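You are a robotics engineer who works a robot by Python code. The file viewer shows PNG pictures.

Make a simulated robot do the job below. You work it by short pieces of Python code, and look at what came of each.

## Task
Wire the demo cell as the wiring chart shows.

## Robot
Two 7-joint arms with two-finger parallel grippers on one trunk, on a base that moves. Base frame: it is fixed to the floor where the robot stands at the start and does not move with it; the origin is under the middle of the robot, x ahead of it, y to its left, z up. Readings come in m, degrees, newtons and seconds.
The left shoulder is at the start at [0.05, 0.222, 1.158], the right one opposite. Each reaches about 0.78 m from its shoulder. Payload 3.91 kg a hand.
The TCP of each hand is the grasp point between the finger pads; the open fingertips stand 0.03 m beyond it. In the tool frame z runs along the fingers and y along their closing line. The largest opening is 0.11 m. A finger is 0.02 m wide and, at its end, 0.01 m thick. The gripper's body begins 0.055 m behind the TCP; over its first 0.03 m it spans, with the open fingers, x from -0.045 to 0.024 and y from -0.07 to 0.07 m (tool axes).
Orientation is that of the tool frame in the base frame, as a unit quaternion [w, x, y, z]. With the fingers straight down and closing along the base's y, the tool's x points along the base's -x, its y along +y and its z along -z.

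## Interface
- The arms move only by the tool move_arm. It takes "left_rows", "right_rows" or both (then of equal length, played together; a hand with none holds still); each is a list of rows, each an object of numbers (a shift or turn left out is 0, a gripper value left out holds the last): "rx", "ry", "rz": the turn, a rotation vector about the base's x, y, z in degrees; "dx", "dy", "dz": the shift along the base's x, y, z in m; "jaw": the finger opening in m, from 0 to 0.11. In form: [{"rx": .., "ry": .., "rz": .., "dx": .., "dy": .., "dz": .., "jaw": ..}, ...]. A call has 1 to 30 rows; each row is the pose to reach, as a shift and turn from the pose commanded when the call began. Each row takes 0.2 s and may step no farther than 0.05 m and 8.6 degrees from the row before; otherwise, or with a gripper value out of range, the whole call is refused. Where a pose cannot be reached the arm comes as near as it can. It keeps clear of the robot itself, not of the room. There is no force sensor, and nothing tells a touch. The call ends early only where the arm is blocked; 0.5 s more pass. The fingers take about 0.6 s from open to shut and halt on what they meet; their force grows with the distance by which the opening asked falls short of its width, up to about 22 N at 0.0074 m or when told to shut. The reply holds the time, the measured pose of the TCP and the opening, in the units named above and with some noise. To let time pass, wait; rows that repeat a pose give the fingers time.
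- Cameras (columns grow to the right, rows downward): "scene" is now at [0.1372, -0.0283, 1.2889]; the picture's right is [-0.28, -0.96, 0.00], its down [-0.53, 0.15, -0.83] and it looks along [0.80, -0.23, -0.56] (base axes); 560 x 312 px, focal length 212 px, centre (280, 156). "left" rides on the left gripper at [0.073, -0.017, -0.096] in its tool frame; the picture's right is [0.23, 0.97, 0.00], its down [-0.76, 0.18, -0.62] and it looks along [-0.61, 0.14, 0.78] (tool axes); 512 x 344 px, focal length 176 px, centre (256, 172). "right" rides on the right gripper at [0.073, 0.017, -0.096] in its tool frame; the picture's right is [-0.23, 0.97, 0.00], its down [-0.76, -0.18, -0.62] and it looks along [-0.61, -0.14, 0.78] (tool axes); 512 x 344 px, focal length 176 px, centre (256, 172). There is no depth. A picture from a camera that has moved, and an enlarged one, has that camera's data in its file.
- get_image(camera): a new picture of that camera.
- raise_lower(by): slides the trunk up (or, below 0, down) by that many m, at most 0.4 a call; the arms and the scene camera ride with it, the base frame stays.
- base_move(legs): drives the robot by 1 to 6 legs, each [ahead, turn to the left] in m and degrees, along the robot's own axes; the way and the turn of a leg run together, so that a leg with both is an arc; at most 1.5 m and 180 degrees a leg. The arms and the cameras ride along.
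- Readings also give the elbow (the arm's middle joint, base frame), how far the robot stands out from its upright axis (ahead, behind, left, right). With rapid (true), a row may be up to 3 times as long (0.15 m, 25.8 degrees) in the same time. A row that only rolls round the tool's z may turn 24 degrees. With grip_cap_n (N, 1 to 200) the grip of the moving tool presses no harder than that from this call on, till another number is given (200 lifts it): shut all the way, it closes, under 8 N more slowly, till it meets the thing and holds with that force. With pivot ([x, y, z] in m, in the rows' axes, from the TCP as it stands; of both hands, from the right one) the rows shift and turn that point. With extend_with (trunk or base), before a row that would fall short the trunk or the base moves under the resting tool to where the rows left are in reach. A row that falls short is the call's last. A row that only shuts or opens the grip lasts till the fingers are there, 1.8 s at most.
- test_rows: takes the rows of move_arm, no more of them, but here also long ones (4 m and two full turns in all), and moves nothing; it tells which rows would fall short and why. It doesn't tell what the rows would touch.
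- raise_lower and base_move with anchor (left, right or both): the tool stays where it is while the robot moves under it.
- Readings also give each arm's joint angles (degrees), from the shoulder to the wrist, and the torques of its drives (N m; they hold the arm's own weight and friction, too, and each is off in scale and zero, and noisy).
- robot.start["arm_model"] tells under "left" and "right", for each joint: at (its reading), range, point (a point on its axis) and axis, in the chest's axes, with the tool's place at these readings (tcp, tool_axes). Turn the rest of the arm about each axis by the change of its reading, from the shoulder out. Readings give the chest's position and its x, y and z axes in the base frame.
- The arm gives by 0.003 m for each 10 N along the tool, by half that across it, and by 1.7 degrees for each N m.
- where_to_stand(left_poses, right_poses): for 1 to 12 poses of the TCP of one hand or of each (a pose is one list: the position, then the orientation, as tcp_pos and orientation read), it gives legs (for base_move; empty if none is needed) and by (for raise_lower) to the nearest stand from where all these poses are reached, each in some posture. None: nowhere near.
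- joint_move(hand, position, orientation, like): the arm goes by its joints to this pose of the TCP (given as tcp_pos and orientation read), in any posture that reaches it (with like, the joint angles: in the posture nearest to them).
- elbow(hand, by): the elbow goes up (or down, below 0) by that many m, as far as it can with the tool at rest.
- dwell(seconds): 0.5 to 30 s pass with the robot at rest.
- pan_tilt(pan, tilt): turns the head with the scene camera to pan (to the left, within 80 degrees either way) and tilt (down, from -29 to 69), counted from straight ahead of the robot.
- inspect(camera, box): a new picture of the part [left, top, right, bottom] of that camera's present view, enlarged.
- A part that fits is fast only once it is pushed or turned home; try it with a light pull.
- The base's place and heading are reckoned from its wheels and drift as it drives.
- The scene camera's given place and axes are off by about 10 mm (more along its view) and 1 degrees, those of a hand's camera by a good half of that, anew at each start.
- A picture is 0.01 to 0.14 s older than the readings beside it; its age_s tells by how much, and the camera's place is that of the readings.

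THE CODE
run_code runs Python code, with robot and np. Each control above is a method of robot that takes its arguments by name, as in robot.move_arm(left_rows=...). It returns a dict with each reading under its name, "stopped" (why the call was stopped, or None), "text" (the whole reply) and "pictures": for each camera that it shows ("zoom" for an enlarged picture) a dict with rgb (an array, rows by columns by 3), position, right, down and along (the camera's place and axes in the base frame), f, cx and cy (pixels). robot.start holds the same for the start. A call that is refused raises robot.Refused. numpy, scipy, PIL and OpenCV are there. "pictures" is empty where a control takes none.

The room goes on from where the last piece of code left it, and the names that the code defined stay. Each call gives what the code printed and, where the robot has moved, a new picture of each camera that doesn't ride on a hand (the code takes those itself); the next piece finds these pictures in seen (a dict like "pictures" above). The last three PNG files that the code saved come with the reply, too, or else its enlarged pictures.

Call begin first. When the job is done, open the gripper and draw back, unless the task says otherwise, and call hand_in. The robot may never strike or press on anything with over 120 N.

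Request:
begin()

```text
The code runs in /workdir/runs/start0.
time: 0.0
left_tcp_pos: [0.4008, -0.055, 1.18]
left_orientation: [0.0, -0.001, 1.0, 0.0]
left_finger_gap: 0.1101
left_joint angles: [115.3, 1.5, -81.9, 73.4, -67.5, 104.7, -103.2]
left_joint torques: [11.52, 3.03, 4.67, -0.85, 0.11, -0.09, 0.01]
left_elbow: [0.3175, 0.2074, 1.2875]
right_tcp_pos: [0.2707, -0.3005, 1.1613]
right_orientation: [-0.001, 0.001, 1.0, 0.001]
right_finger_gap: 0.11
right_joint angles: [3.9, 115.5, 28.7, 125.6, -50.0, 98.6, -135.4]
right_joint torques: [4.33, 7.83, 3.33, -3.55, 0.04, 0.14, 0.02]
right_elbow: [0.0571, -0.4888, 1.295]
trunk travel left (down, up): [-0.4, 0.082]
robot x, y, heading: [0.0039, 0.0013, 0.0]
stands out: [0.445, 0.293, 0.293, 0.56]
chest position: [0.0012, 0.0014, 1.1576]
chest axes: [[1.0, 0.0, 0.0], [0.0, 1.0, 0.0], [0.0, 0.0, 1.0]]
head pan, tilt: [-16.2, 33.8]
at 0 s; pictures: scene
```

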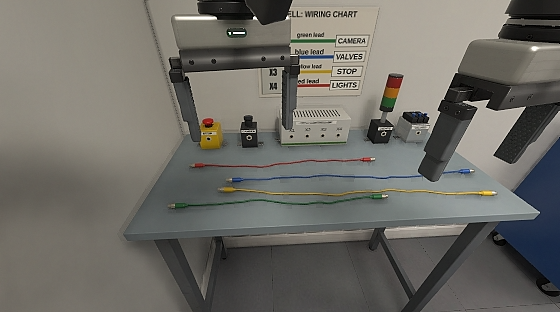

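```python
import json
print({k:v for k,v in robot.start.items() if k not in('pictures','text')})
from PIL import Image
def save(p,name,scale=1):
    im=Image.fromarray(p['rgb'])
    if scale!=1: im=im.resize((int(im.width*scale),int(im.height*scale)),Image.LANCZOS)
    im.save(name)
for c in ['left','right']:
    r=robot.get_image(camera=c)
    save(r['pictures'][c],c+'.png',2)
r=robot.inspect(camera='scene',box=[170,0,450,156])
print(r['text'])
save(r['pictures']['zoom'],'z.png')
```

```text
{'stopped': None, 'time': 0.0, 'left_tcp_pos': [0.4008, -0.055, 1.18], 'left_orientation': [0.0, -0.001, 1.0, 0.0], 'left_finger_gap': 0.1101, 'left_joint angles': [115.3, 1.5, -81.9, 73.4, -67.5, 104.7, -103.2], 'left_joint torques': [11.52, 3.03, 4.67, -0.85, 0.11, -0.09, 0.01], 'left_elbow': [0.3175, 0.2074, 1.2875], 'right_tcp_pos': [0.2707, -0.3005, 1.1613], 'right_orientation': [-0.001, 0.001, 1.0, 0.001], 'right_finger_gap': 0.11, 'right_joint angles': [3.9, 115.5, 28.7, 125.6, -50.0, 98.6, -135.4], 'right_joint torques': [4.33, 7.83, 3.33, -3.55, 0.04, 0.14, 0.02], 'right_elbow': [0.0571, -0.4888, 1.295], 'trunk travel left (down, up)': [-0.4, 0.082], 'robot x, y, heading': [0.0039, 0.0013, 0.0], 'stands out': [0.445, 0.293, 0.293, 0.56], 'chest position': [0.0012, 0.0014, 1.1576], 'chest axes': [[1.0, 0.0, 0.0], [0.0, 1.0, 0.0], [0.0, 0.0, 1.0]], 'head pan, tilt': [-16.2, 33.8], 'arm_model': {'left': {'at': [115.28, 1.45, -81.88, 73.37, -67.53, 104.73, -103.22], 'range': [[-66.0, 170.0], [-23.0, 147.0], [-147.0, 147.0], [2.0, 144.0], [-164.0, 164.0], [-115.0, 115.0], [-172.0, 172.0]], 'point': [[0.05, 0.1578, 0.0], [0.05, 0.2222, 0.0], [0.1307, 0.2245, 0.0381], [0.3183, 0.21, 0.1298], [0.3563, 0.1294, 0.1607], [0.3999, -0.0549, 0.2106], [0.3999, -0.0549, 0.1556]], 'axis':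 [[0.0, -1.0, 0.0], [-0.4271, 0.0, 0.9042], [-0.9039, -0.0254, -0.4269], [0.426, -0.1412, -0.8936], [-0.2226, 0.941, -0.2548], [0.9731, 0.2302, 0.0], [-0.0001, 0.0006, 1.0]], 'slides': [False, False, False, False, False, False, False], 'tcp': [0.3999, -0.055, 0.0206], 'tool_axes': [[-1.0, -0.0016, -0.0001], [-0.0016, 1.0, -0.0006], [0.0001, -0.0006, -1.0]]}, 'right': {'at': [3.87, 115.54, 28.71, 125.55, -50.0, 98.58, -135.45], 'range': [[-66.0, 170.0], [-23.0, 147.0], [-147.0, 147.0], [2.0, 144.0], [-164.0, 164.0], [-115.0, 115.0], [-172.0, 172.0]], 'point': [[0.05, -0.1578, 0.0], [0.05, -0.2222, 0.0], [0.0474, -0.3028, 0.0384], [0.0583, -0.4866, 0.1379], [0.1326, -0.435, 0.1644], [0.2707, -0.2993, 0.1937], [0.2707, -0.2993, 0.1387]], 'axis': [[0.0, -1.0, 0.0], [-0.9977, 0.0, -0.0674], [-0.0291, -0.9023, 0.4302], [-0.5326, 0.3782, 0.7572], [0.7051, 0.6931, 0.1498], [-0.701, 0.7132, -0.0003], [0.0006, 0.0002, -1.0]], 'slides': [False, False, False, False, False, False, False], 'tcp': [0.2708, -0.2992, 0.0037], 'tool_axes': [[-1.0, 0.0008, -0.0006], [0.0008, 1.0, 0.0002], [0.0006, 0.0002, -1.0]]}}}
2.00 times; it has an f, cx and cy of its own
at 0 s; pictures: left.png, right.png, z.png
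```

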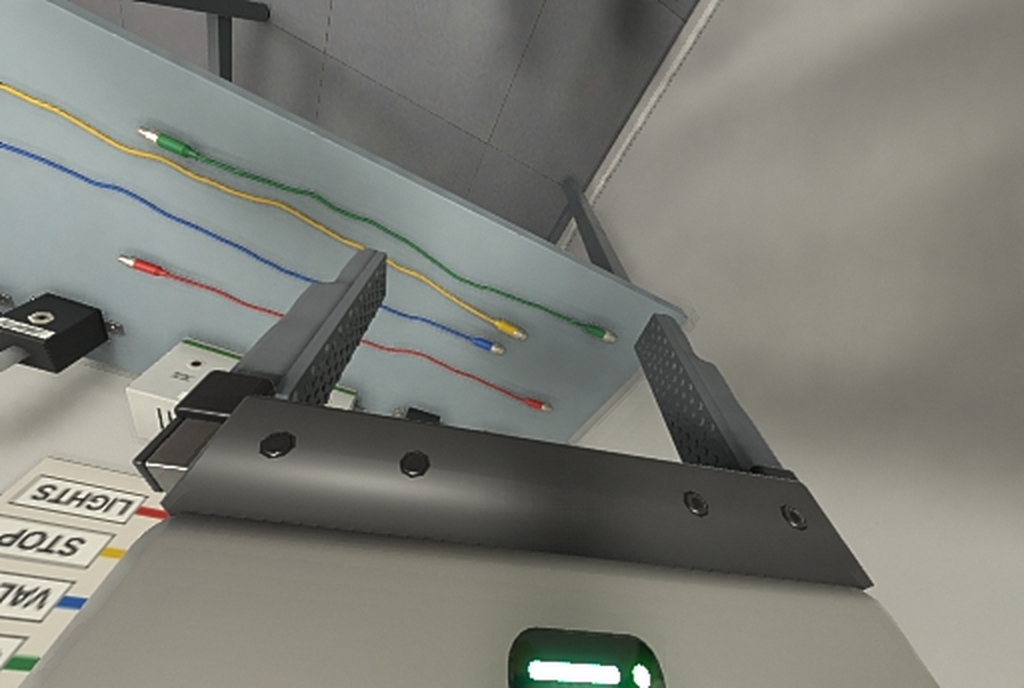

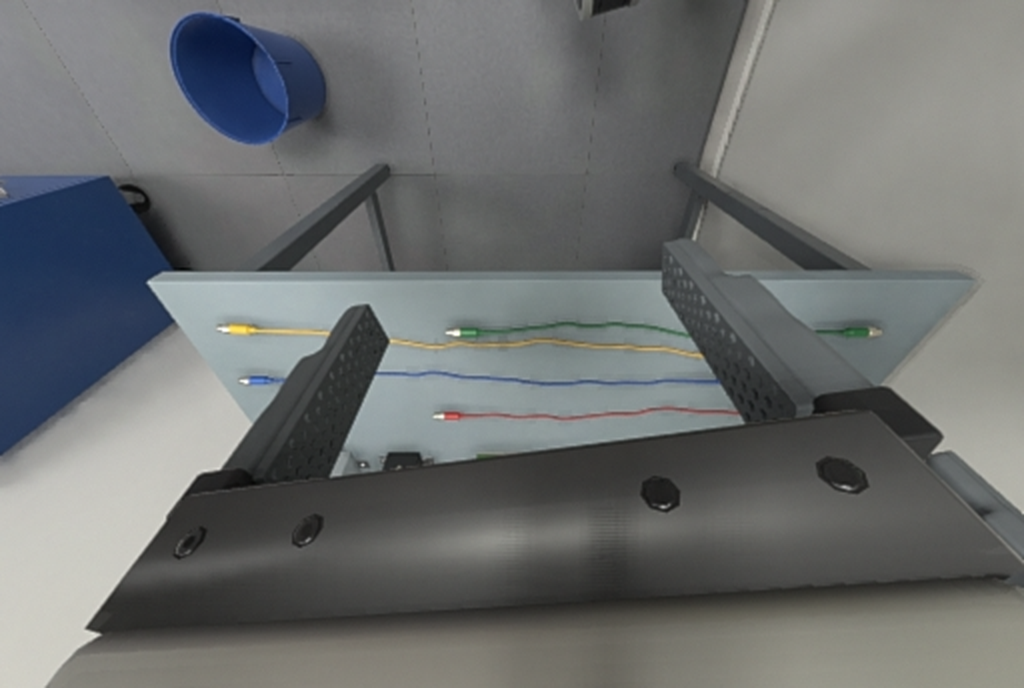

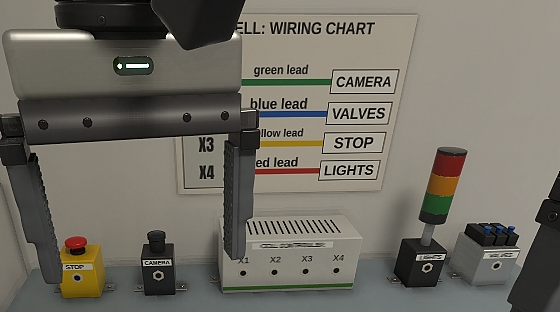

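```python
np.set_printoptions(precision=4,suppress=True,linewidth=150)
def ray(p,u,v):
    d=np.array(p['along'])+np.array(p['right'])*(u-p['cx'])/p['f']+np.array(p['down'])*(v-p['cy'])/p['f']
    return np.array(p['position']),d/np.linalg.norm(d)
def tri(obs):
    A=np.zeros((3,3));b=np.zeros(3)
    for p,u,v in obs:
        o,d=ray(p,u,v);M=np.eye(3)-np.outer(d,d);A+=M;b+=M@o
    X=np.linalg.solve(A,b)
    return X,[np.array(proj(p,X))-[u,v] for p,u,v in obs]
def proj(p,X):
    d=np.array(X)-np.array(p['position'])
    z=d@np.array(p['along'])
    return (p['cx']+p['f']*(d@np.array(p['right']))/z, p['cy']+p['f']*(d@np.array(p['down']))/z)
def onz(p,u,v,z):
    o,d=ray(p,u,v);return o+d*(z-o[2])/d[2]
S=robot.get_image(camera='scene')['pictures']['scene']
L=robot.get_image(camera='left')['pictures']['left']
R=robot.get_image(camera='right')['pictures']['right']
print({k:v for k,v in S.items() if k!='rgb'})
print('green L',tri([(S,178,206),(L,300,166.5),(R,429,166)]))
print('green R',tri([(S,377,197),(L,87,73),(R,233,166)]))
print('red R',tri([(S,366,159),(L,73,133),(R,225,208)]))
print('yellow R',tri([(S,487,193),(R,119,164)]))
print('corner L',tri([(S,124,235),(L,346,160),(R,487,139.5)]))
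print('corner R',tri([(S,540,212),(R,74,141)]))
save(S,'s.png',2)
```

```text
{'position': array([ 0.1372, -0.0283,  1.2889]), 'right': array([-0.2788, -0.9604,  0.    ]), 'down': array([-0.5339,  0.155 , -0.8312]), 'along': array([ 0.7983, -0.2317, -0.5559]), 'f': 211.6, 'cx': 280.0, 'cy': 156.0, 'age_s': 0.079}
green L (array([0.5966, 0.124 , 0.8603]), [array([ 0.0997, -0.0009]), array([ 0.4619, -0.3066]), array([-0.3296,  0.4367])])
green R (array([ 0.4761, -0.4127,  0.8532]), [array([-0.4214,  1.7818]), array([-3.1457,  0.3065]), array([0.7577, 0.424 ])])
red R (array([ 0.6365, -0.4906,  0.8609]), [array([0.7334, 1.9689]), array([-2.2067,  1.7325]), array([1.1171, 0.2841])])
yellow R (array([ 0.3871, -0.7016,  0.876 ]), [array([1.7027, 1.146 ]), array([1.194 , 1.3209])])
corner L (array([0.5453, 0.2447, 0.8528]), [array([-1.5358, -0.6651]), array([-0.0573, -1.5777]), array([-1.1074,  1.0471])])
corner R (array([ 0.3009, -0.7572,  0.8771]), [array([1.9963, 0.8024]), array([1.5235, 1.0172])])
at 0 s; pictures: s.png
```

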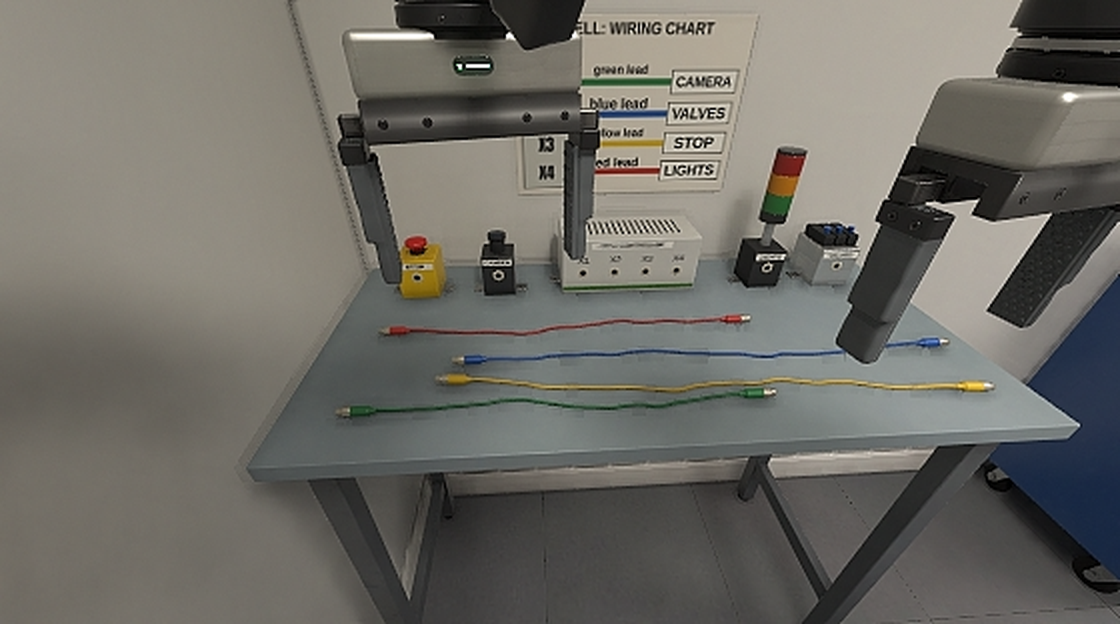

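```python
ims=[]
for pan,tilt in [(60,45),(-75,45),(-20,69)]:
    r=robot.pan_tilt(pan=pan,tilt=tilt)
    p=robot.get_image(camera='scene')['pictures']['scene']
    ims.append(p)
for i,p in enumerate(ims): save(p,f'p{i}.png',1.6)
r=robot.pan_tilt(pan=-16,tilt=34)
print(r['text'])
```

```text
time: 7.5
left_tcp_pos: [0.4008, -0.055, 1.18]
left_orientation: [0.0, -0.001, 1.0, 0.0]
left_finger_gap: 0.1101
left_joint angles: [115.3, 1.5, -81.9, 73.4, -67.5, 104.7, -103.2]
left_joint torques: [11.82, 3.23, 4.5, -0.91, 0.05, -0.14, -0.01]
left_elbow: [0.3175, 0.2074, 1.2875]
right_tcp_pos: [0.2707, -0.3005, 1.1613]
right_orientation: [-0.001, 0.001, 1.0, 0.001]
right_finger_gap: 0.11
right_joint angles: [3.9, 115.5, 28.7, 125.6, -50.0, 98.6, -135.4]
right_joint torques: [4.45, 7.97, 3.23, -3.44, 0.03, 0.16, 0.04]
right_elbow: [0.0571, -0.4888, 1.295]
trunk travel left (down, up): [-0.4, 0.082]
robot x, y, heading: [0.0039, 0.0013, 0.0]
stands out: [0.445, 0.293, 0.293, 0.56]
chest position: [0.0012, 0.0014, 1.1576]
chest axes: [[1.0, 0.0, 0.0], [0.0, 1.0, 0.0], [0.0, 0.0, 1.0]]
head pan, tilt: [-16.0, 34.0]
at 8 s; pictures: scene, p0.png, p1.png, p2.png
```

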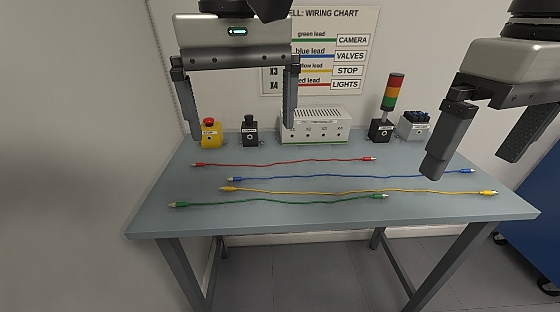

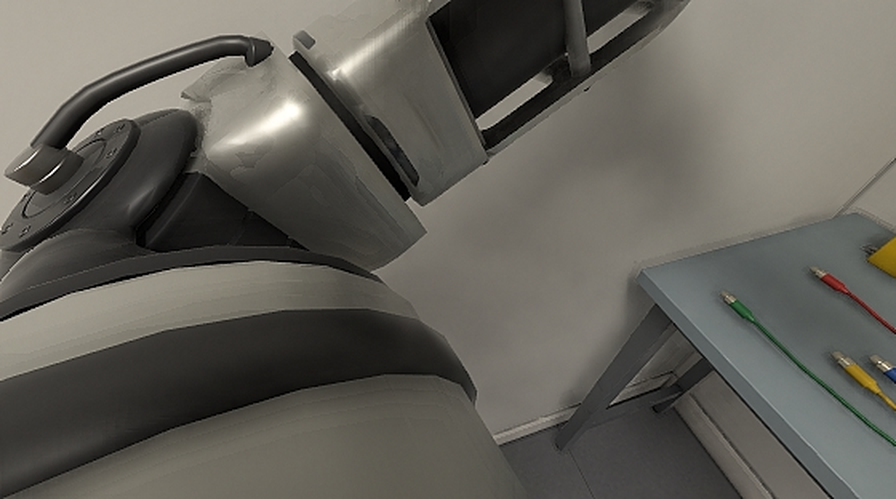

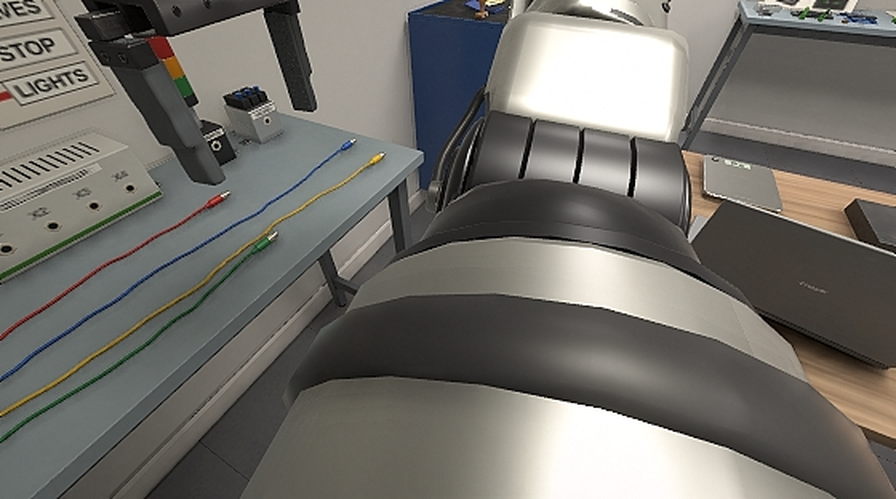

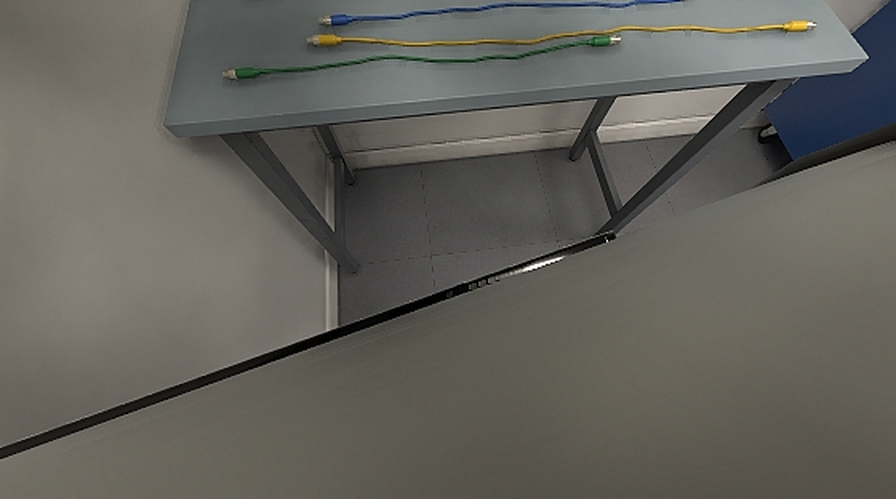

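```python
print('bucket base',onz(R,150,42,0),'rim',onz(R,90,25,0.3),onz(R,143,55,0.3))
print('dark obj',onz(R,292,8,0),onz(R,315,3,0),onz(R,292,8,0.15))
print('legs',onz(R,192,85,0),onz(R,340,84,0))
print('wall floor',onz(R,375,0,0),onz(R,354,70,0))
print('wall floor p2',onz(ims[2],339/1.6,325/1.6,0),onz(ims[2],339/1.6,200/1.6,0))
print('desk',onz(ims[1],690/1.6,155/1.6,0.75),onz(ims[1],700/1.6,230/1.6,0.75),onz(ims[1],800/1.6,350/1.6,0.75),onz(ims[1],850/1.6,440/1.6,0.75))
print('cart',onz(R,65,100,0))
for n,b in [('a',[155,150,245,215]),('b',[270,100,360,150]),('c',[360,65,450,150])]:
    r=robot.inspect(camera='scene',box=b); save(r['pictures']['zoom'],n+'.png',1.5)
```

```text
bucket base [ 0.1006 -0.8857  0.    ] rim [ 0.0158 -0.9519  0.3   ] [ 0.1588 -0.8009  0.3   ]
dark obj [ 0.1433 -0.0749  0.    ] [0.1515 0.0431 0.    ] [ 0.1498 -0.0996  0.15  ]
legs [ 0.3649 -0.7522  0.    ] [0.5804 0.1928 0.    ]
wall floor [0.2105 0.3437 0.    ] [0.517  0.2732 0.    ]
wall floor p2 [ 0.4082  0.2848 -0.    ] [0.9107 0.1659 0.    ]
desk [-0.4024 -1.1679  0.75  ] [-0.3467 -0.8023  0.75  ] [-0.4331 -0.5133  0.75  ] [-0.4385 -0.3735  0.75  ]
cart [ 0.2523 -1.6475  0.    ]
at 8 s; pictures: a.png, b.png, c.png
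```

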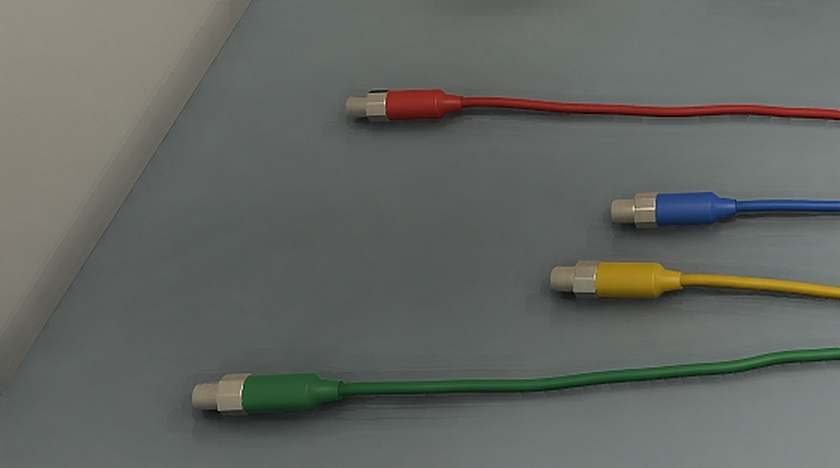

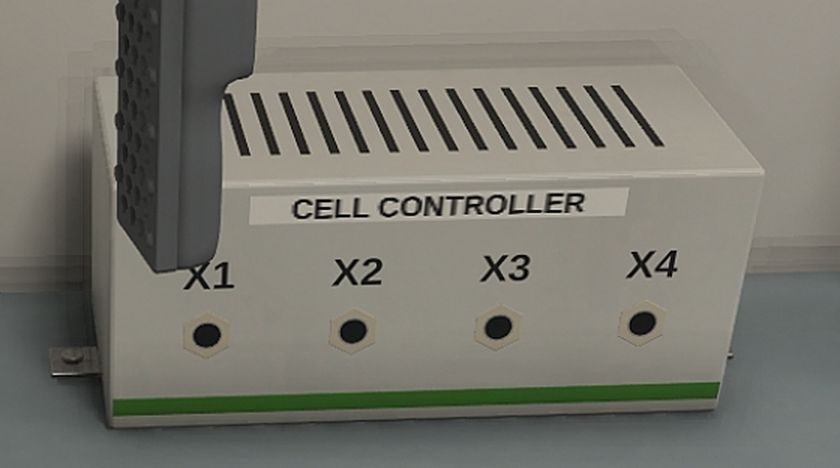

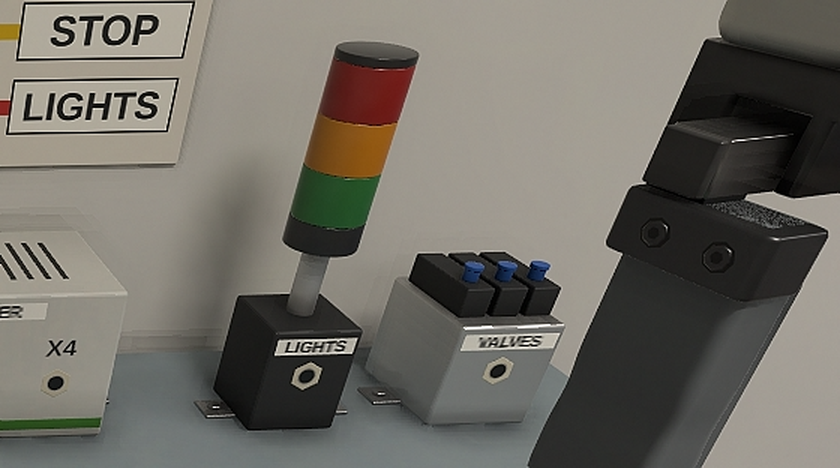

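```python
from scipy.spatial.transform import Rotation as Rot
from scipy.optimize import least_squares
h0=np.radians(-13.3)
def Rz(a): return Rot.from_euler('z',a,degrees=True).as_matrix()
T0=Rz(-13.3)
def tv(X): return T0.T@np.array(X)
pts={'cornerL':(124,235),'cornerR':(540,212),'hubBL':(282,145.5),'hubBR':(347,143.5),'stopB':(211,149),'camB':(250,147.5),'lightB':(380,143),'valveB':(412,142),'backL':(186,134),'backM':(265,133)}
for k,(u,v) in pts.items(): print(k,tv(onz(S,u,v,0.853)))
pl={'gL':(180,206),'gR':(377,197),'yL':(228,190),'yR':(486,193),'bL':(236,180),'bR':(465,171.5),'rL':(199,165),'rR':(366,159)}
for k,(u,v) in pl.items(): print(k,tv(onz(S,u,v,0.86)))
AM=robot.start['arm_model']
def fk(hand,q,allp=False):
    m=AM[hand];Rm=np.eye(3);t=np.zeros(3);P=[]
    for i in range(7):
        p=np.array(m['point'][i]);a=np.array(m['axis'][i]);a=a/np.linalg.norm(a)
        P.append(Rm@p+t)
        Ri=Rot.from_rotvec(a*np.radians(q[i]-m['at'][i])).as_matrix()
        t=t+Rm@(p-Ri@p);Rm=Rm@Ri
    tcp=Rm@np.array(m['tcp'])+t;Rt=Rm@np.array(m['tool_axes']).T
    return (tcp,Rt,P) if allp else (tcp,Rt)
for h in['left','right']:
    t,Rt,P=fk(h,[0]*7,True);print(h,t,Rt,np.array(P))
```

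```text
cornerL [0.4722 0.3588 0.853 ]
cornerR [ 0.4891 -0.7048  0.853 ]
hubBL [ 0.8661 -0.0406  0.853 ]
hubBR [ 0.8686 -0.3054  0.853 ]
stopB [0.8536 0.2374 0.853 ]
camB [0.8572 0.0863 0.853 ]
lightB [ 0.8658 -0.4411  0.853 ]
valveB [ 0.8671 -0.5762  0.853 ]
backL [0.9852 0.3744 0.853 ]
backM [0.9772 0.0283 0.853 ]
gL [0.5521 0.253  0.86  ]
gR [ 0.5585 -0.2917  0.86  ]
yL [0.6087 0.1335 0.86  ]
yR [ 0.5584 -0.6133  0.86  ]
bL [0.653  0.1155 0.86  ]
bR [ 0.6584 -0.6309  0.86  ]
rL [0.7391 0.2519 0.86  ]
rR [ 0.7458 -0.334   0.86  ]
left [ 0.0501  0.2223 -0.7757] [[-1.      0.0001  0.0001]
 [ 0.0001  1.      0.0001]
 [-0.0001  0.0001 -1.    ]] [[ 0.05    0.1578  0.    ]
 [ 0.05    0.2222  0.    ]
 [ 0.05    0.2222 -0.0893]
 [ 0.07    0.2222 -0.2976]
 [ 0.05    0.2223 -0.3898]
 [ 0.0501  0.2223 -0.5857]
 [ 0.0501  0.2223 -0.6407]]
right [ 0.0501 -0.2222 -0.7756] [[-1.      0.     -0.    ]
 [ 0.      1.     -0.0001]
 [ 0.     -0.0001 -1.    ]] [[ 0.05   -0.1578  0.    ]
 [ 0.05   -0.2222  0.    ]
 [ 0.05   -0.2222 -0.0893]
 [ 0.07   -0.2222 -0.2976]
 [ 0.0501 -0.2222 -0.3898]
 [ 0.0501 -0.2222 -0.5856]
 [ 0.0501 -0.2222 -0.6406]]
at 8 s; pictures: none, as the robot has not moved
```

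```python
r=robot.move_arm(right_rows=[{'rz':-20*(i+1)} for i in range(7)])
p=robot.get_image(camera='right')['pictures']['right'];save(p,'a.png',2);B1=p
r=robot.move_arm(right_rows=[{'rz':-20*(i+1)} for i in range(4)])
p=robot.get_image(camera='right')['pictures']['right'];save(p,'b.png',2);B2=p
print(r['text'])
```

```text
time: 10.6
left_tcp_pos: [0.4007, -0.055, 1.1801]
left_orientation: [0.0, -0.001, 1.0, 0.0]
left_finger_gap: 0.1101
left_joint angles: [115.3, 1.4, -81.9, 73.4, -67.5, 104.7, -103.2]
left_joint torques: [11.34, 3.65, 4.71, -0.88, 0.08, -0.1, 0.04]
left_elbow: [0.3175, 0.2074, 1.2875]
right_tcp_pos: [0.2706, -0.3003, 1.1616]
right_orientation: [0.0, 0.939, -0.344, -0.001]
right_finger_gap: 0.11
right_joint angles: [14.5, 133.4, 9.4, 125.4, -40.9, 84.9, 71.1]
right_joint torques: [3.48, 6.6, 2.9, -4.55, 0.02, 0.21, -0.02]
right_elbow: [0.0204, -0.4389, 1.3646]
right joints allow a turn about the tool's z of: [110.0, -260.0]
trunk travel left (down, up): [-0.4, 0.082]
robot x, y, heading: [0.0039, 0.0013, 0.0]
stands out: [0.445, 0.293, 0.293, 0.51]
chest position: [0.0012, 0.0015, 1.1576]
chest axes: [[1.0, 0.0, 0.0], [0.0, 1.0, -0.0001], [0.0, 0.0001, 1.0]]
head pan, tilt: [-16.0, 33.9]
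at 11 s; pictures: scene, a.png, b.png
```

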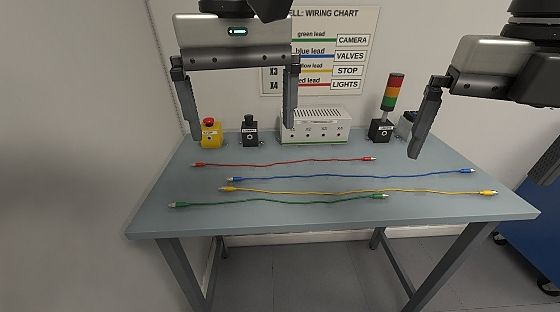

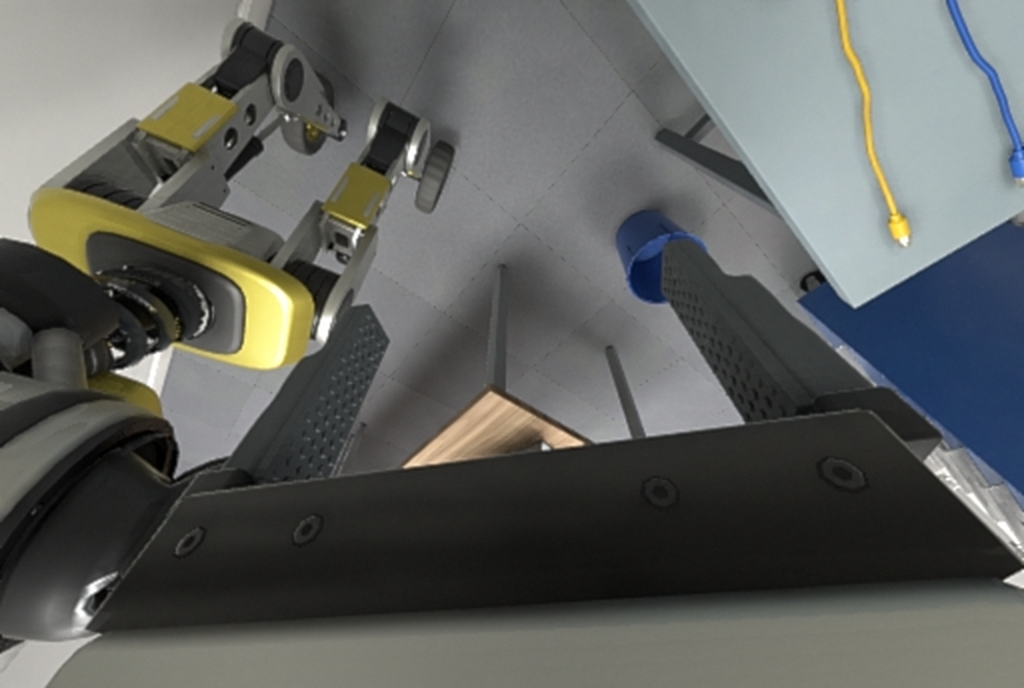

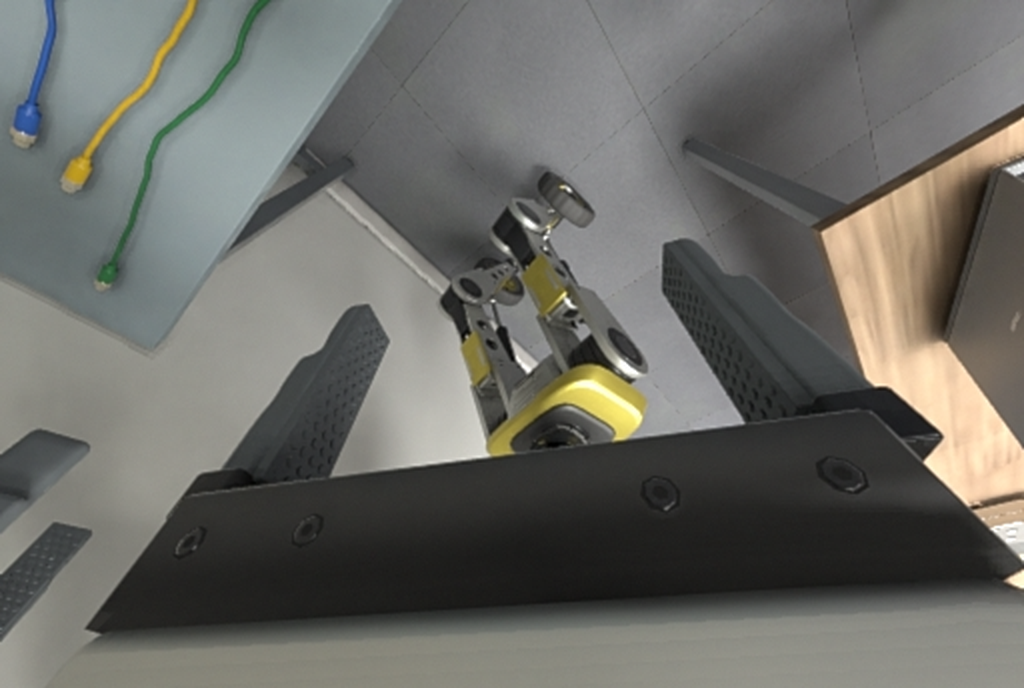

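```python
print('desk leg',onz(B2,343,73,0),onz(B1,251,133,0), 'leg2',onz(B1,305,173,0))
for z in (0.72,0.75,0.78): print('desk corner',onz(B2,408,114,z),onz(B1,246,193,z),onz(B2,511,52,z),onz(B2,487,252,z))
print('hip',tri([(B1,154,150),(B2,300,184)]), tri([(B1,20,95),(B2,245,222)]))
print('knee',tri([(B1,196,52),(B2,250,108)]))
def tool_R(yaw,tilt):
    # yaw: heading of the plug's tip direction (deg, base), tilt: fingers lean toward that direction
    R0=np.array([[-1,0,0],[0,1,0],[0,0,-1.]])
    return Rz(yaw)@Rot.from_euler('y',-tilt,degrees=True).as_matrix()@R0
print(tool_R(0,20))
def ik(hand,pos,Rt,q0,w=0.0):
    lo,hi=np.array(AM[hand]['range']).T
    def f(q):
        t,R_=fk(hand,q);return np.r_[(t-pos)*100,Rot.from_matrix(R_@Rt.T).as_rotvec()*20,(q-q0)*0.001]
    s=least_squares(f,np.clip(q0,lo+3.1,hi-3.1),bounds=(lo+3,hi-3),max_nfev=60)
    return s.x,np.linalg.norm(s.fun[:6])
tg={'STOP':(0.83,0.235,0),'CAM':(0.83,0.085,0),'X1':(0.83,-0.08,0),'X3':(0.83,-0.2,0),'X4':(0.83,-0.26,0),'LIGHT':(0.83,-0.44,0),'VALVE':(0.83,-0.575,0),
'gL':(0.552,0.25,90),'yL':(0.61,0.13,90),'rL':(0.74,0.25,90),'gR':(0.558,-0.29,-90),'yR':(0.558,-0.61,-90),'bR':(0.658,-0.63,-90),'rR':(0.745,-0.33,-90)}
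u0,v0=0.25,-0.2
for k,(u,v,yaw) in tg.items():
    for hand in ['left','right']:
        z=0.915 if yaw==0 else 0.883
        q,e=ik(hand,np.array([u-u0,v-v0,z-1.158]),tool_R(yaw,22),np.array([60,50,-50 if hand=='left' else 50,70,0,40,0.]))
        if e<0.2: print(k,hand,q.round(0),round(e,2),(fk(hand,q,True)[2][3]+[u0,v0,1.158]).round(2))
```

```text
desk leg [-0.248  -0.5217  0.    ] [-0.229  -0.5082  0.    ] leg2 [-0.3684 -1.1263  0.    ]
desk corner [-0.1821 -0.4793  0.72  ] [-0.1691 -0.4709  0.72  ] [-0.227  -0.7116  0.72  ] [-1.4636 -0.3584  0.72  ]
desk corner [-0.1543 -0.4726  0.75  ] [-0.1409 -0.4594  0.75  ] [-0.1967 -0.6918  0.75  ] [-1.3644 -0.3584  0.75  ]
desk corner [-0.1266 -0.4658  0.78  ] [-0.1126 -0.4479  0.78  ] [-0.1665 -0.6721  0.78  ] [-1.2652 -0.3583  0.78  ]
hip (array([-0.0625, -0.1106,  0.7916]), [array([-0.667 ,  1.1851]), array([-0.6958, -0.9362])]) (array([-0.0792,  0.2612,  0.7383]), [array([ 0.123 , -0.2247]), array([0.0574, 0.1632])])
knee (array([ 0.0959,  0.0085, -0.    ]), [array([-0.0323,  0.0181]), array([-0.037 , -0.0227])])
[[-0.9397  0.      0.342 ]
 [ 0.      1.      0.    ]
 [-0.342   0.     -0.9397]]
STOP left [ 61.  54. -53.  67.  67. -73.   7.] 0.0 [0.47 0.25 1.08]
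CAM left [ 63.  45. -61.  82.  59. -77.  32.] 0.0 [0.5  0.22 1.07]
X1 left [ 63.  22. -61.  80.  46. -87.  47.] 0.0 [0.56 0.12 1.04]
X3 left [ 61.  -0. -54.  66.  31. -91.  48.] 0.0 [0.57 0.01 1.03]
X3 right [ 47. -20. -17.  66. -10. -96.  23.] 0.0 [ 0.52 -0.32  0.98]
X4 left [ 62. -13. -50.  53.  23. -89.  46.] 0.0 [ 0.56 -0.06  1.04]
X4 right [ 43. -19.  -7.  74. -16. -98.  11.] 0.0 [ 0.51 -0.32  0.97]
LIGHT right [  41.   -2.    6.   83.   -4. -102.   -6.] 0.0 [ 0.51 -0.41  0.95]
VALVE right [ 43.  18.   7.  75.  14. -99. -11.] 0.0 [ 0.51 -0.51  0.96]
gL left [  44.   90.  -66.  123. -120.   85.  -51.] 0.0 [0.32 0.32 1.15]
yL left [  73.   65.  -91.  120. -117.   98.  -33.] 0.0 [0.44 0.28 1.12]
rL left [  86.   57. -103.   79. -110.   82.  -64.] 0.0 [0.48 0.26 1.14]
gR left [  38.    5.  -61.  111. -135.   99.  169.] 0.0 [0.49 0.03 0.93]
yR right [  24.  -20.   42.  126.  131.  106. -156.] 0.0 [ 0.43 -0.33  0.9 ]
bR right [  43.  -20.   51.  103.  120.   94. -151.] 0.0 [ 0.51 -0.34  0.96]
rR left [  87.   -6. -108.   56.  -70.   55.  146.] 0.0 [ 0.59 -0.03  1.14]
at 11 s; pictures: none, as the robot has not moved
```

```python
r=robot.move_arm(right_rows=[{'rz':22*(i+1)} for i in range(8)])
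r=robot.base_move(legs=[[0.04,-68],[0.275,0],[0,54.7]])
print(r['text'])
r=robot.pan_tilt(pan=0,tilt=36)
```

```text
time: 19.9
left_tcp_pos: [0.507, -0.4286, 1.1781]
left_orientation: [0.0, 0.115, 0.993, 0.0]
left_finger_gap: 0.1101
left_joint angles: [115.2, 1.5, -81.8, 73.4, -67.6, 104.7, -103.2]
left_joint torques: [11.86, 2.85, 4.52, -1.47, 0.06, -0.11, 0.06]
left_elbow: [0.4895, -0.1518, 1.2874]
right_tcp_pos: [0.324, -0.6351, 1.1621]
right_orientation: [0.0, 0.482, 0.876, 0.001]
right_finger_gap: 0.11
right_joint angles: [-5.0, 110.6, 40.2, 125.6, -52.2, 103.3, -87.3]
right_joint torques: [5.01, 7.72, 3.37, -3.2, 0.01, 0.13, 0.05]
right_elbow: [0.0878, -0.7796, 1.2718]
trunk travel left (down, up): [-0.4, 0.083]
robot x, y, heading: [0.1287, -0.2804, -13.4]
stands out: [0.445, 0.293, 0.293, 0.568]
chest position: [0.1298, -0.2828, 1.1576]
chest axes: [[0.9727, -0.232, 0.0001], [0.232, 0.9727, 0.0003], [-0.0002, -0.0003, 1.0]]
head pan, tilt: [-16.0, 33.9]
at 21 s; pictures: scene
```

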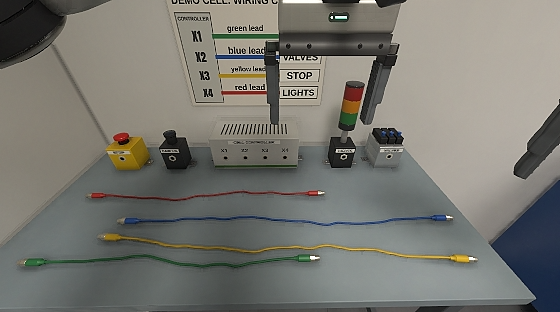

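```python
r=robot.base_move(legs=[[0.06,0]])
ST={'r':r}
def q2R(q): return Rot.from_quat([q[1],q[2],q[3],q[0]]).as_matrix()
def R2q(R_):
    q=Rot.from_matrix(R_).as_quat();return [float(q[3]),float(q[0]),float(q[1]),float(q[2])]
def bv(X): return T0@np.array(X,float)
def pose(hand,r=None):
    r=r or ST['r'];return tv(r[hand+'_tcp_pos']),T0.T@q2R(r[hand+'_orientation'])
def ypr(Rt):
    f=-Rt[:,0];yv=Rt[:,1]
    yaw=np.degrees(np.arctan2(-yv[0],yv[1]));tilt=np.degrees(np.arctan2(f[2],-Rt[2,2]));roll=np.degrees(np.arcsin(yv[2]))
    return np.array([yaw,tilt,roll])
def status(hand=None):
    r=ST['r']
    for h in ([hand] if hand else ['left','right']):
        p,Rt=pose(h);print(h,p,ypr(Rt).round(1),'gap',r[h+'_finger_gap'],'q',r[h+'_joint angles'],'elb',tv(r[h+'_elbow']).round(3))
    print('chest',tv(r['chest position']),'t',r['time'],'stopped',r['stopped'])
# commanded poses (table axes), kept in step with every move
CMD={h:pose(h) for h in['left','right']}
def mkrows(hand,wps,step=0.04,astep=7.5,jaw=None):
    p0,R0=CMD[hand];rows=[];pp,Rp=p0,R0
    for p,Rt in wps:
        p=np.array(p,float);rv=Rot.from_matrix(Rt@Rp.T).as_rotvec()
        n=max(1,int(np.ceil(max(np.linalg.norm(p-pp)/step,np.degrees(np.linalg.norm(rv))/astep))))
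        for i in range(1,n+1):
            pi=pp+(p-pp)*i/n;Ri=Rot.from_rotvec(rv*i/n).as_matrix()@Rp
            rows.append((pi,Ri))
        pp,Rp=p,Rt
    return rows
def torow(hand,pi,Ri,jaw=None):
    p0,R0=CMD[hand];d=bv(pi-p0);rv=np.degrees(bv(Rot.from_matrix(Ri@R0.T).as_rotvec()))
    row=dict(dx=float(d[0]),dy=float(d[1]),dz=float(d[2]),rx=float(rv[0]),ry=float(rv[1]),rz=float(rv[2]))
    if jaw is not None: row['jaw']=float(jaw)
    return row
def go(hand,wps,step=0.04,astep=7.5,jaw=None,**kw):
    rows=mkrows(hand,wps,step,astep)
    while rows:
        ch=[]
        for x in rows[:30]:
            if np.degrees(np.linalg.norm(Rot.from_matrix(x[1]@CMD[hand][1].T).as_rotvec()))>150: break
            ch.append(x)
        rows=rows[len(ch):]
        r=robot.move_arm(**{hand+'_rows':[torow(hand,p,R_,jaw) for p,R_ in ch]},**kw);ST['r']=r
        if r['stopped']:
            print('STOPPED',r['stopped']);CMD[hand]=pose(hand);return r
        CMD[hand]=ch[-1]
    p,R_=pose(hand);e=p-CMD[hand][0]
    if np.linalg.norm(e)>0.003: print('pose err',e, r['text'][:300])
    return r
def test(hand,wps):
    r=robot.test_rows(**{hand+'_rows':[torow(hand,np.array(p,float),R_) for p,R_ in wps]});print(r['text'])
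status()
test('left',[([0.62,-0.05,1.13],tool_R(0,10))])
```

```text
left [ 0.6514 -0.3006  1.178 ] [ 0.1 -0.   0. ] gap 0.1101 q [115.2, 1.5, -81.8, 73.4, -67.6, 104.7, -103.2] elb [ 0.573 -0.037  1.287]
right [ 0.5227 -0.544   1.161 ] [-44.3   0.    0.2] gap 0.11 q [-5.0, 110.6, 40.2, 125.6, -52.2, 103.3, -87.3] elb [ 0.324 -0.739  1.274]
chest [ 0.2512 -0.2441  1.1577] t 22.6 stopped None
every row is in reach
at 23 s; pictures: scene
```

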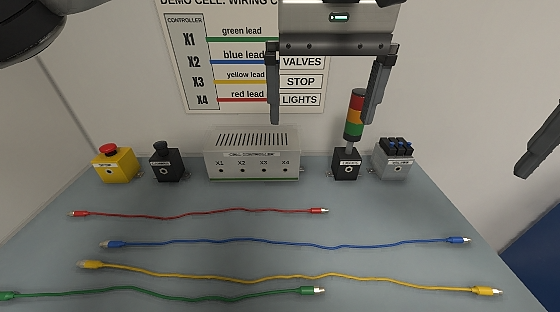

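```python
go('left',[([0.66,0.05,1.08],tool_R(0,15))])
status()
r=robot.pan_tilt(pan=0,tilt=20);ST['r']=r
r=robot.inspect(camera='scene',box=[160,20,360,175]); save(r['pictures']['zoom'],'a.png',1.5)
r=robot.pan_tilt(pan=0,tilt=40);ST['r']=r
p=robot.get_image(camera='left')['pictures']['left'];save(p,'b.png',2)
```

```text
pose err [-0.0025  0.0008 -0.0022] time: 25.0
left_tcp_pos: [0.6516, -0.1018, 1.0778]
left_orientation: [0.126, 0.119, 0.985, -0.015]
left_finger_gap: 0.1101
left_joint angles: [107.7, 70.8, -89.0, 118.5, -87.2, 92.8, -132.4]
left_joint torques: [8.53, -1.95, 5.2, -0.04, -0.2, -0.19, 0.02]
left_elbow: [0.4604, 0.1481, 1.193]
right_tc
left [0.6575 0.0508 1.0778] [-0.5 14.6  0. ] gap 0.1101 q [107.7, 70.8, -89.0, 118.5, -87.2, 92.8, -132.4] elb [0.414 0.25  1.193]
right [ 0.5232 -0.544   1.1609] [-44.3  -0.1   0.1] gap 0.11 q [-5.0, 110.5, 40.2, 125.7, -52.3, 103.3, -87.2] elb [ 0.324 -0.739  1.274]
chest [ 0.2517 -0.2442  1.1582] t 25.0 stopped None
at 27 s; pictures: scene, a.png, b.png
```

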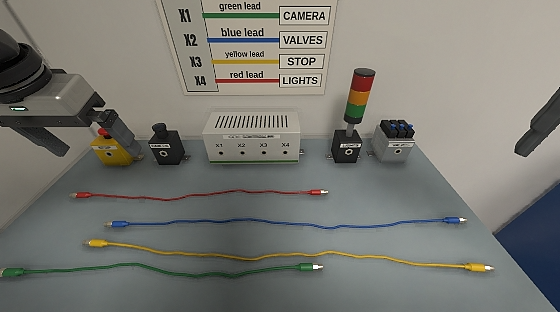

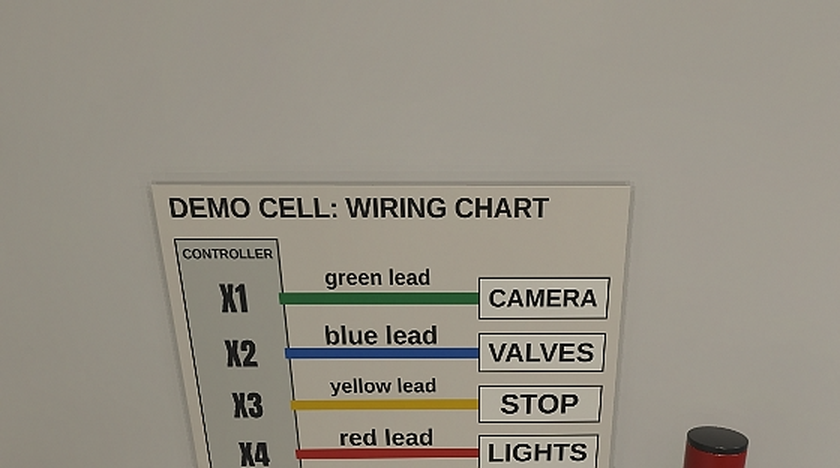

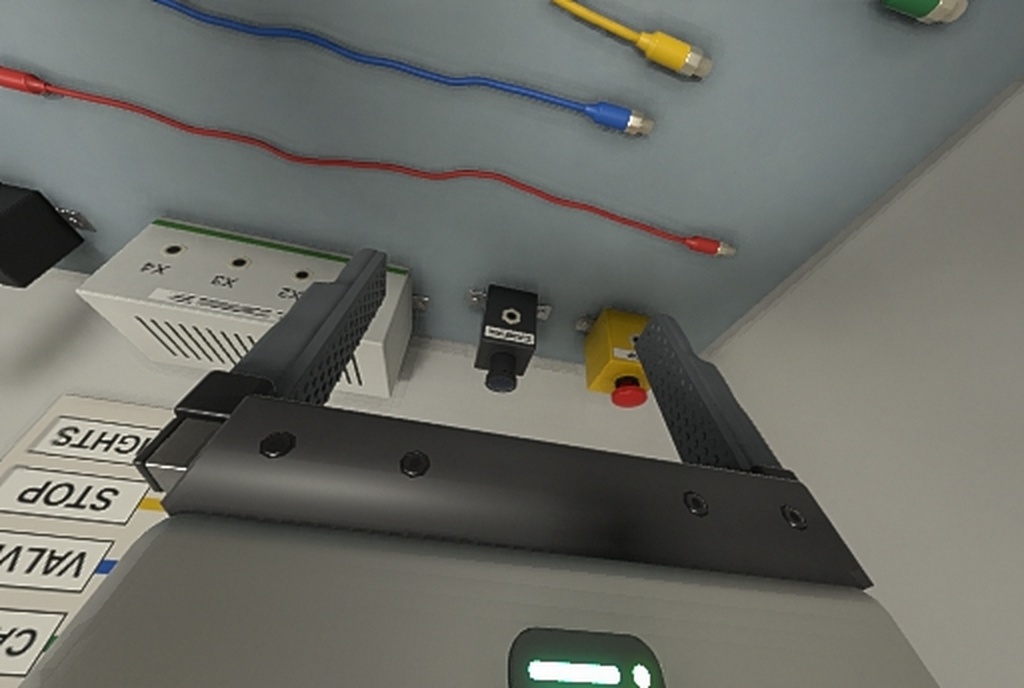

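```python
CH=tv(ST['r']['chest position'])
def ike(hand,pos,Rt,q0,ez):
    lo,hi=np.array(AM[hand]['range']).T
    def f(q):
        t,R_,P=fk(hand,q,True);return np.r_[(t+CH-pos)*100,Rot.from_matrix(R_@Rt.T).as_rotvec()*20,(P[3][2]+CH[2]-ez)*1.0,(q-q0)*0.0001]
    s=least_squares(f,np.clip(q0,lo+3.1,hi-3.1),bounds=(lo+3,hi-3),max_nfev=100)
    return s.x,np.linalg.norm(s.fun[:6]),fk(hand,s.x,True)[2][3]+CH
tg['bL']=(0.653,0.115,90);tg['X2']=(0.83,-0.14,0)
for hand,ks,q0 in [('left',['rL','X4','bL','X2','yL','STOP','gL','CAM','gR','X1'],[80,50,-80,90,80,-75,60]),('right',['rR','LIGHT','bR','VALVE','yR','X3'],[80,50,80,90,-80,-75,-60])]:
    for k in ks:
        u,v,yaw=tg[k];z=0.915 if yaw==0 else 0.883
        q,e,el=ike(hand,np.array([u,v,z]),tool_R(yaw,22),np.array(q0,float),1.15)
        print(k,hand,q.round(0),round(e,2),el.round(2))
```

```text
rL left [  89.   59. -109.   74.   73.  -78.  110.] 0.0 [0.47 0.23 1.15]
X4 left [  89.    3. -103.   63.   75.  -68.   66.] 0.0 [ 0.6  -0.03  1.15]
bL left [  89.   63. -108.  110.   68.  -89.  141.] 0.0 [0.46 0.23 1.15]
X2 left [  89.   24. -102.   79.   72.  -66.   61.] 0.0 [0.58 0.08 1.15]
yL left [  89.   71. -109.  119.   65.  -89.  142.] 0.0 [0.42 0.25 1.15]
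STOP left [  88.   58. -102.   60.   96.  -56.    1.] 0.0 [0.48 0.22 1.15]
gL left [  92.   95. -112.  118.   60.  -82.  120.] 0.0 [0.3  0.28 1.15]
CAM left [  89.   52. -101.   80.   79.  -59.   33.] 0.0 [0.5  0.2  1.15]
gR left [  90.   18. -110.  117.   75.  -51.   14.] 0.0 [0.59 0.05 1.15]
X1 left [  89.   33. -101.   83.   72.  -65.   56.] 0.0 [0.56 0.12 1.15]
rR right [  80.  -20.  144.    5. -161.  -97.  111.] 7.63 [ 0.58 -0.37  1.09]
LIGHT right [ 110.  -20.  144.   71. -110.  -47.  -43.] 4.25 [ 0.57 -0.37  1.24]
bR right [ 115.  -20.  142.  107. -125.  -24.   37.] 0.0 [ 0.57 -0.38  1.26]
VALVE right [103. -20. 124.  80. -87. -52. -64.] 0.0 [ 0.58 -0.38  1.21]
yR right [119. -20. 144. 129. -82. -22. -11.] 1.75 [ 0.56 -0.37  1.28]
X3 right [  85.  -20.  144.    5. -136.  -70.   13.] 9.09 [ 0.58 -0.37  1.12]
at 27 s; pictures: none, as the robot has not moved
```

```python
for hand,ks,q0 in [('right',['rR','LIGHT','bR','VALVE','yR','X3'],[80,50,-80,90,-80,-75,-60]),('right',['rR','LIGHT','bR','VALVE','yR','X3'],[80,60,100,90,-80,-75,-100])]:
    for k in ks:
        u,v,yaw=tg[k];z=0.915 if yaw==0 else 0.883
        best=None
        for j7 in(-120,-50):
          for j3 in (70,100):
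            q,e,el=ike(hand,np.array([u,v,z]),tool_R(yaw,22),np.array([60,60,j3,100,-80,-80,j7],float),1.12)
            if best is None or e<best[1]-1e-3: best=(q,e,el)
        q,e,el=best
        print(k,hand,q.round(0),round(e,2),el.round(2))
    break
print(fk('right',[0,30,0,0,0,0,0])[0],fk('left',[0,30,0,0,0,0,0])[0])
print(fk('right',[90,0,90,90,0,0,0])[0],fk('left',[90,0,-90,90,0,0,0])[0])
```

```text
rR right [  80.  -20.  144.    5. -161.  -97.  111.] 7.63 [ 0.58 -0.37  1.09]
LIGHT right [ 110.  -20.  144.   71. -110.  -47.  -43.] 4.25 [ 0.57 -0.37  1.24]
bR right [  34.  -20.   38.  107.  -55. -102.   37.] 0.0 [ 0.47 -0.38  0.93]
VALVE right [103. -20. 124.  80. -87. -52. -64.] 0.0 [ 0.58 -0.38  1.21]
yR right [119. -20. 144. 129. -82. -22. -11.] 1.75 [ 0.56 -0.37  1.28]
X3 right [  85.  -20.  144.    5. -136.  -70.   13.] 9.09 [ 0.58 -0.37  1.12]
[ 0.0501 -0.61   -0.6717] [ 0.0501  0.6101 -0.6717]
[ 0.3675 -0.7202  0.    ] [ 0.3676 -0.2758 -0.    ]
at 27 s; pictures: none, as the robot has not moved
```

```python
for hand,ks in [('right',['rR','LIGHT','bR','VALVE','yR','X3'])]:
    for k in ks:
        u,v,yaw=tg[k];z=0.915 if yaw==0 else 0.883
        for ez in (1.15,1.08):
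            q,e,el=ike(hand,np.array([u,v,z]),tool_R(yaw,22),np.array([89,50,-100,90,75,-70,130 if yaw else 50],float),ez)
            print(k,hand,q.round(0),round(e,2),el.round(2))
print(ike('left',np.array([0.6,-0.05,1.1]),tool_R(0,22),np.array([89,50,-100,90,75,-70,50.]),1.2))
print(ike('right',np.array([0.6,-0.5,1.1]),tool_R(0,22),np.array([89,50,-100,90,75,-70,50.]),1.2))
```

```text
rR right [  90.    8. -110.   71.   86.  -91.  154.] 0.0 [ 0.6  -0.49  1.15]
rR right [  74.   10.  -85.   71.   64. -106.  150.] 0.0 [ 0.59 -0.5   1.08]
LIGHT right [  89.   37. -101.   84.   73.  -64.   52.] 0.0 [ 0.55 -0.63  1.15]
LIGHT right [ 70.  37. -73.  84.  58. -78.  46.] 0.0 [ 0.54 -0.63  1.08]
bR right [  89.   65. -108.  107.   68.  -87.  135.] 0.0 [ 0.44 -0.73  1.15]
bR right [  54.   64.  -65.  107.   56. -101.  128.] 0.0 [ 0.42 -0.73  1.08]
VALVE right [  89.   52. -101.   80.   79.  -59.   32.] 0.0 [ 0.5  -0.69  1.15]
VALVE right [ 65.  50. -64.  80.  64. -74.  27.] 0.0 [ 0.49 -0.68  1.08]
yR right [  89.   77. -112.  130.   62.  -91.  147.] 0.0 [ 0.39 -0.75  1.15]
yR right [  28.   74.  -45.  130.   55. -104.  139.] 0.0 [ 0.36 -0.75  1.08]
X3 right [  89.   -3. -104.   58.   77.  -67.   66.] 0.0 [ 0.6  -0.43  1.15]
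X3 right [ 74.  -3. -75.  58.  49. -82.  58.] 0.0 [ 0.59 -0.43  1.08]
(array([101.9999,  58.3971, -73.218 , 135.9237,  92.2942, -99.477 ,  76.9476]), np.float64(2.6816271964310215e-06), array([0.4695, 0.2222, 1.2001]))
(array([112.4356,  73.5184, -84.6192, 135.8026,  94.2413, -93.9513,  62.4349]), np.float64(1.9436883047321334e-06), array([ 0.3972, -0.7455,  1.2   ]))
at 27 s; pictures: none, as the robot has not moved
```

```python
def jm(hand,p,Rt,like):
    r=robot.joint_move(hand=hand,position=[float(x) for x in bv(p)],orientation=R2q(T0@Rt),like=[float(x) for x in like]);ST['r']=r
    CMD[hand]=(np.array(p,float),Rt)
    if r['stopped']: CMD[hand]=pose(hand)
    status(hand);return r
go('left',[([0.62,-0.06,1.13],tool_R(0,15))])
try:
    q,_,_=ike('right',np.array([0.63,-0.52,1.1]),tool_R(0,22),np.array([89,50,-100,90,75,-70,50.]),1.2)
    r=jm('right',[0.63,-0.52,1.1],tool_R(0,22),q)
except robot.Refused as e: print('R',e)
try:
    q,_,_=ike('left',np.array([0.64,-0.08,1.1]),tool_R(0,22),np.array([89,50,-100,90,75,-70,50.]),1.2)
    r=jm('left',[0.64,-0.08,1.1],tool_R(0,22),q)
except robot.Refused as e: print('L',e)
```

```text
right [ 0.63   -0.5201  1.1001] [ 0.1 22.2  0. ] gap 0.11 q [105.7, 73.6, -81.1, 129.6, 90.2, -93.1, 55.7] elb [ 0.401 -0.748  1.195]
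chest [ 0.2524 -0.2444  1.1641] t 33.5 stopped None
left [ 0.64   -0.0795  1.1008] [ 0.1 21.8 -0.1] gap 0.1101 q [99.7, 50.0, -75.6, 127.5, 86.8, -98.6, 76.5] elb [0.509 0.189 1.204]
chest [ 0.2525 -0.2447  1.1653] t 38.7 stopped None
at 39 s; pictures: scene
```

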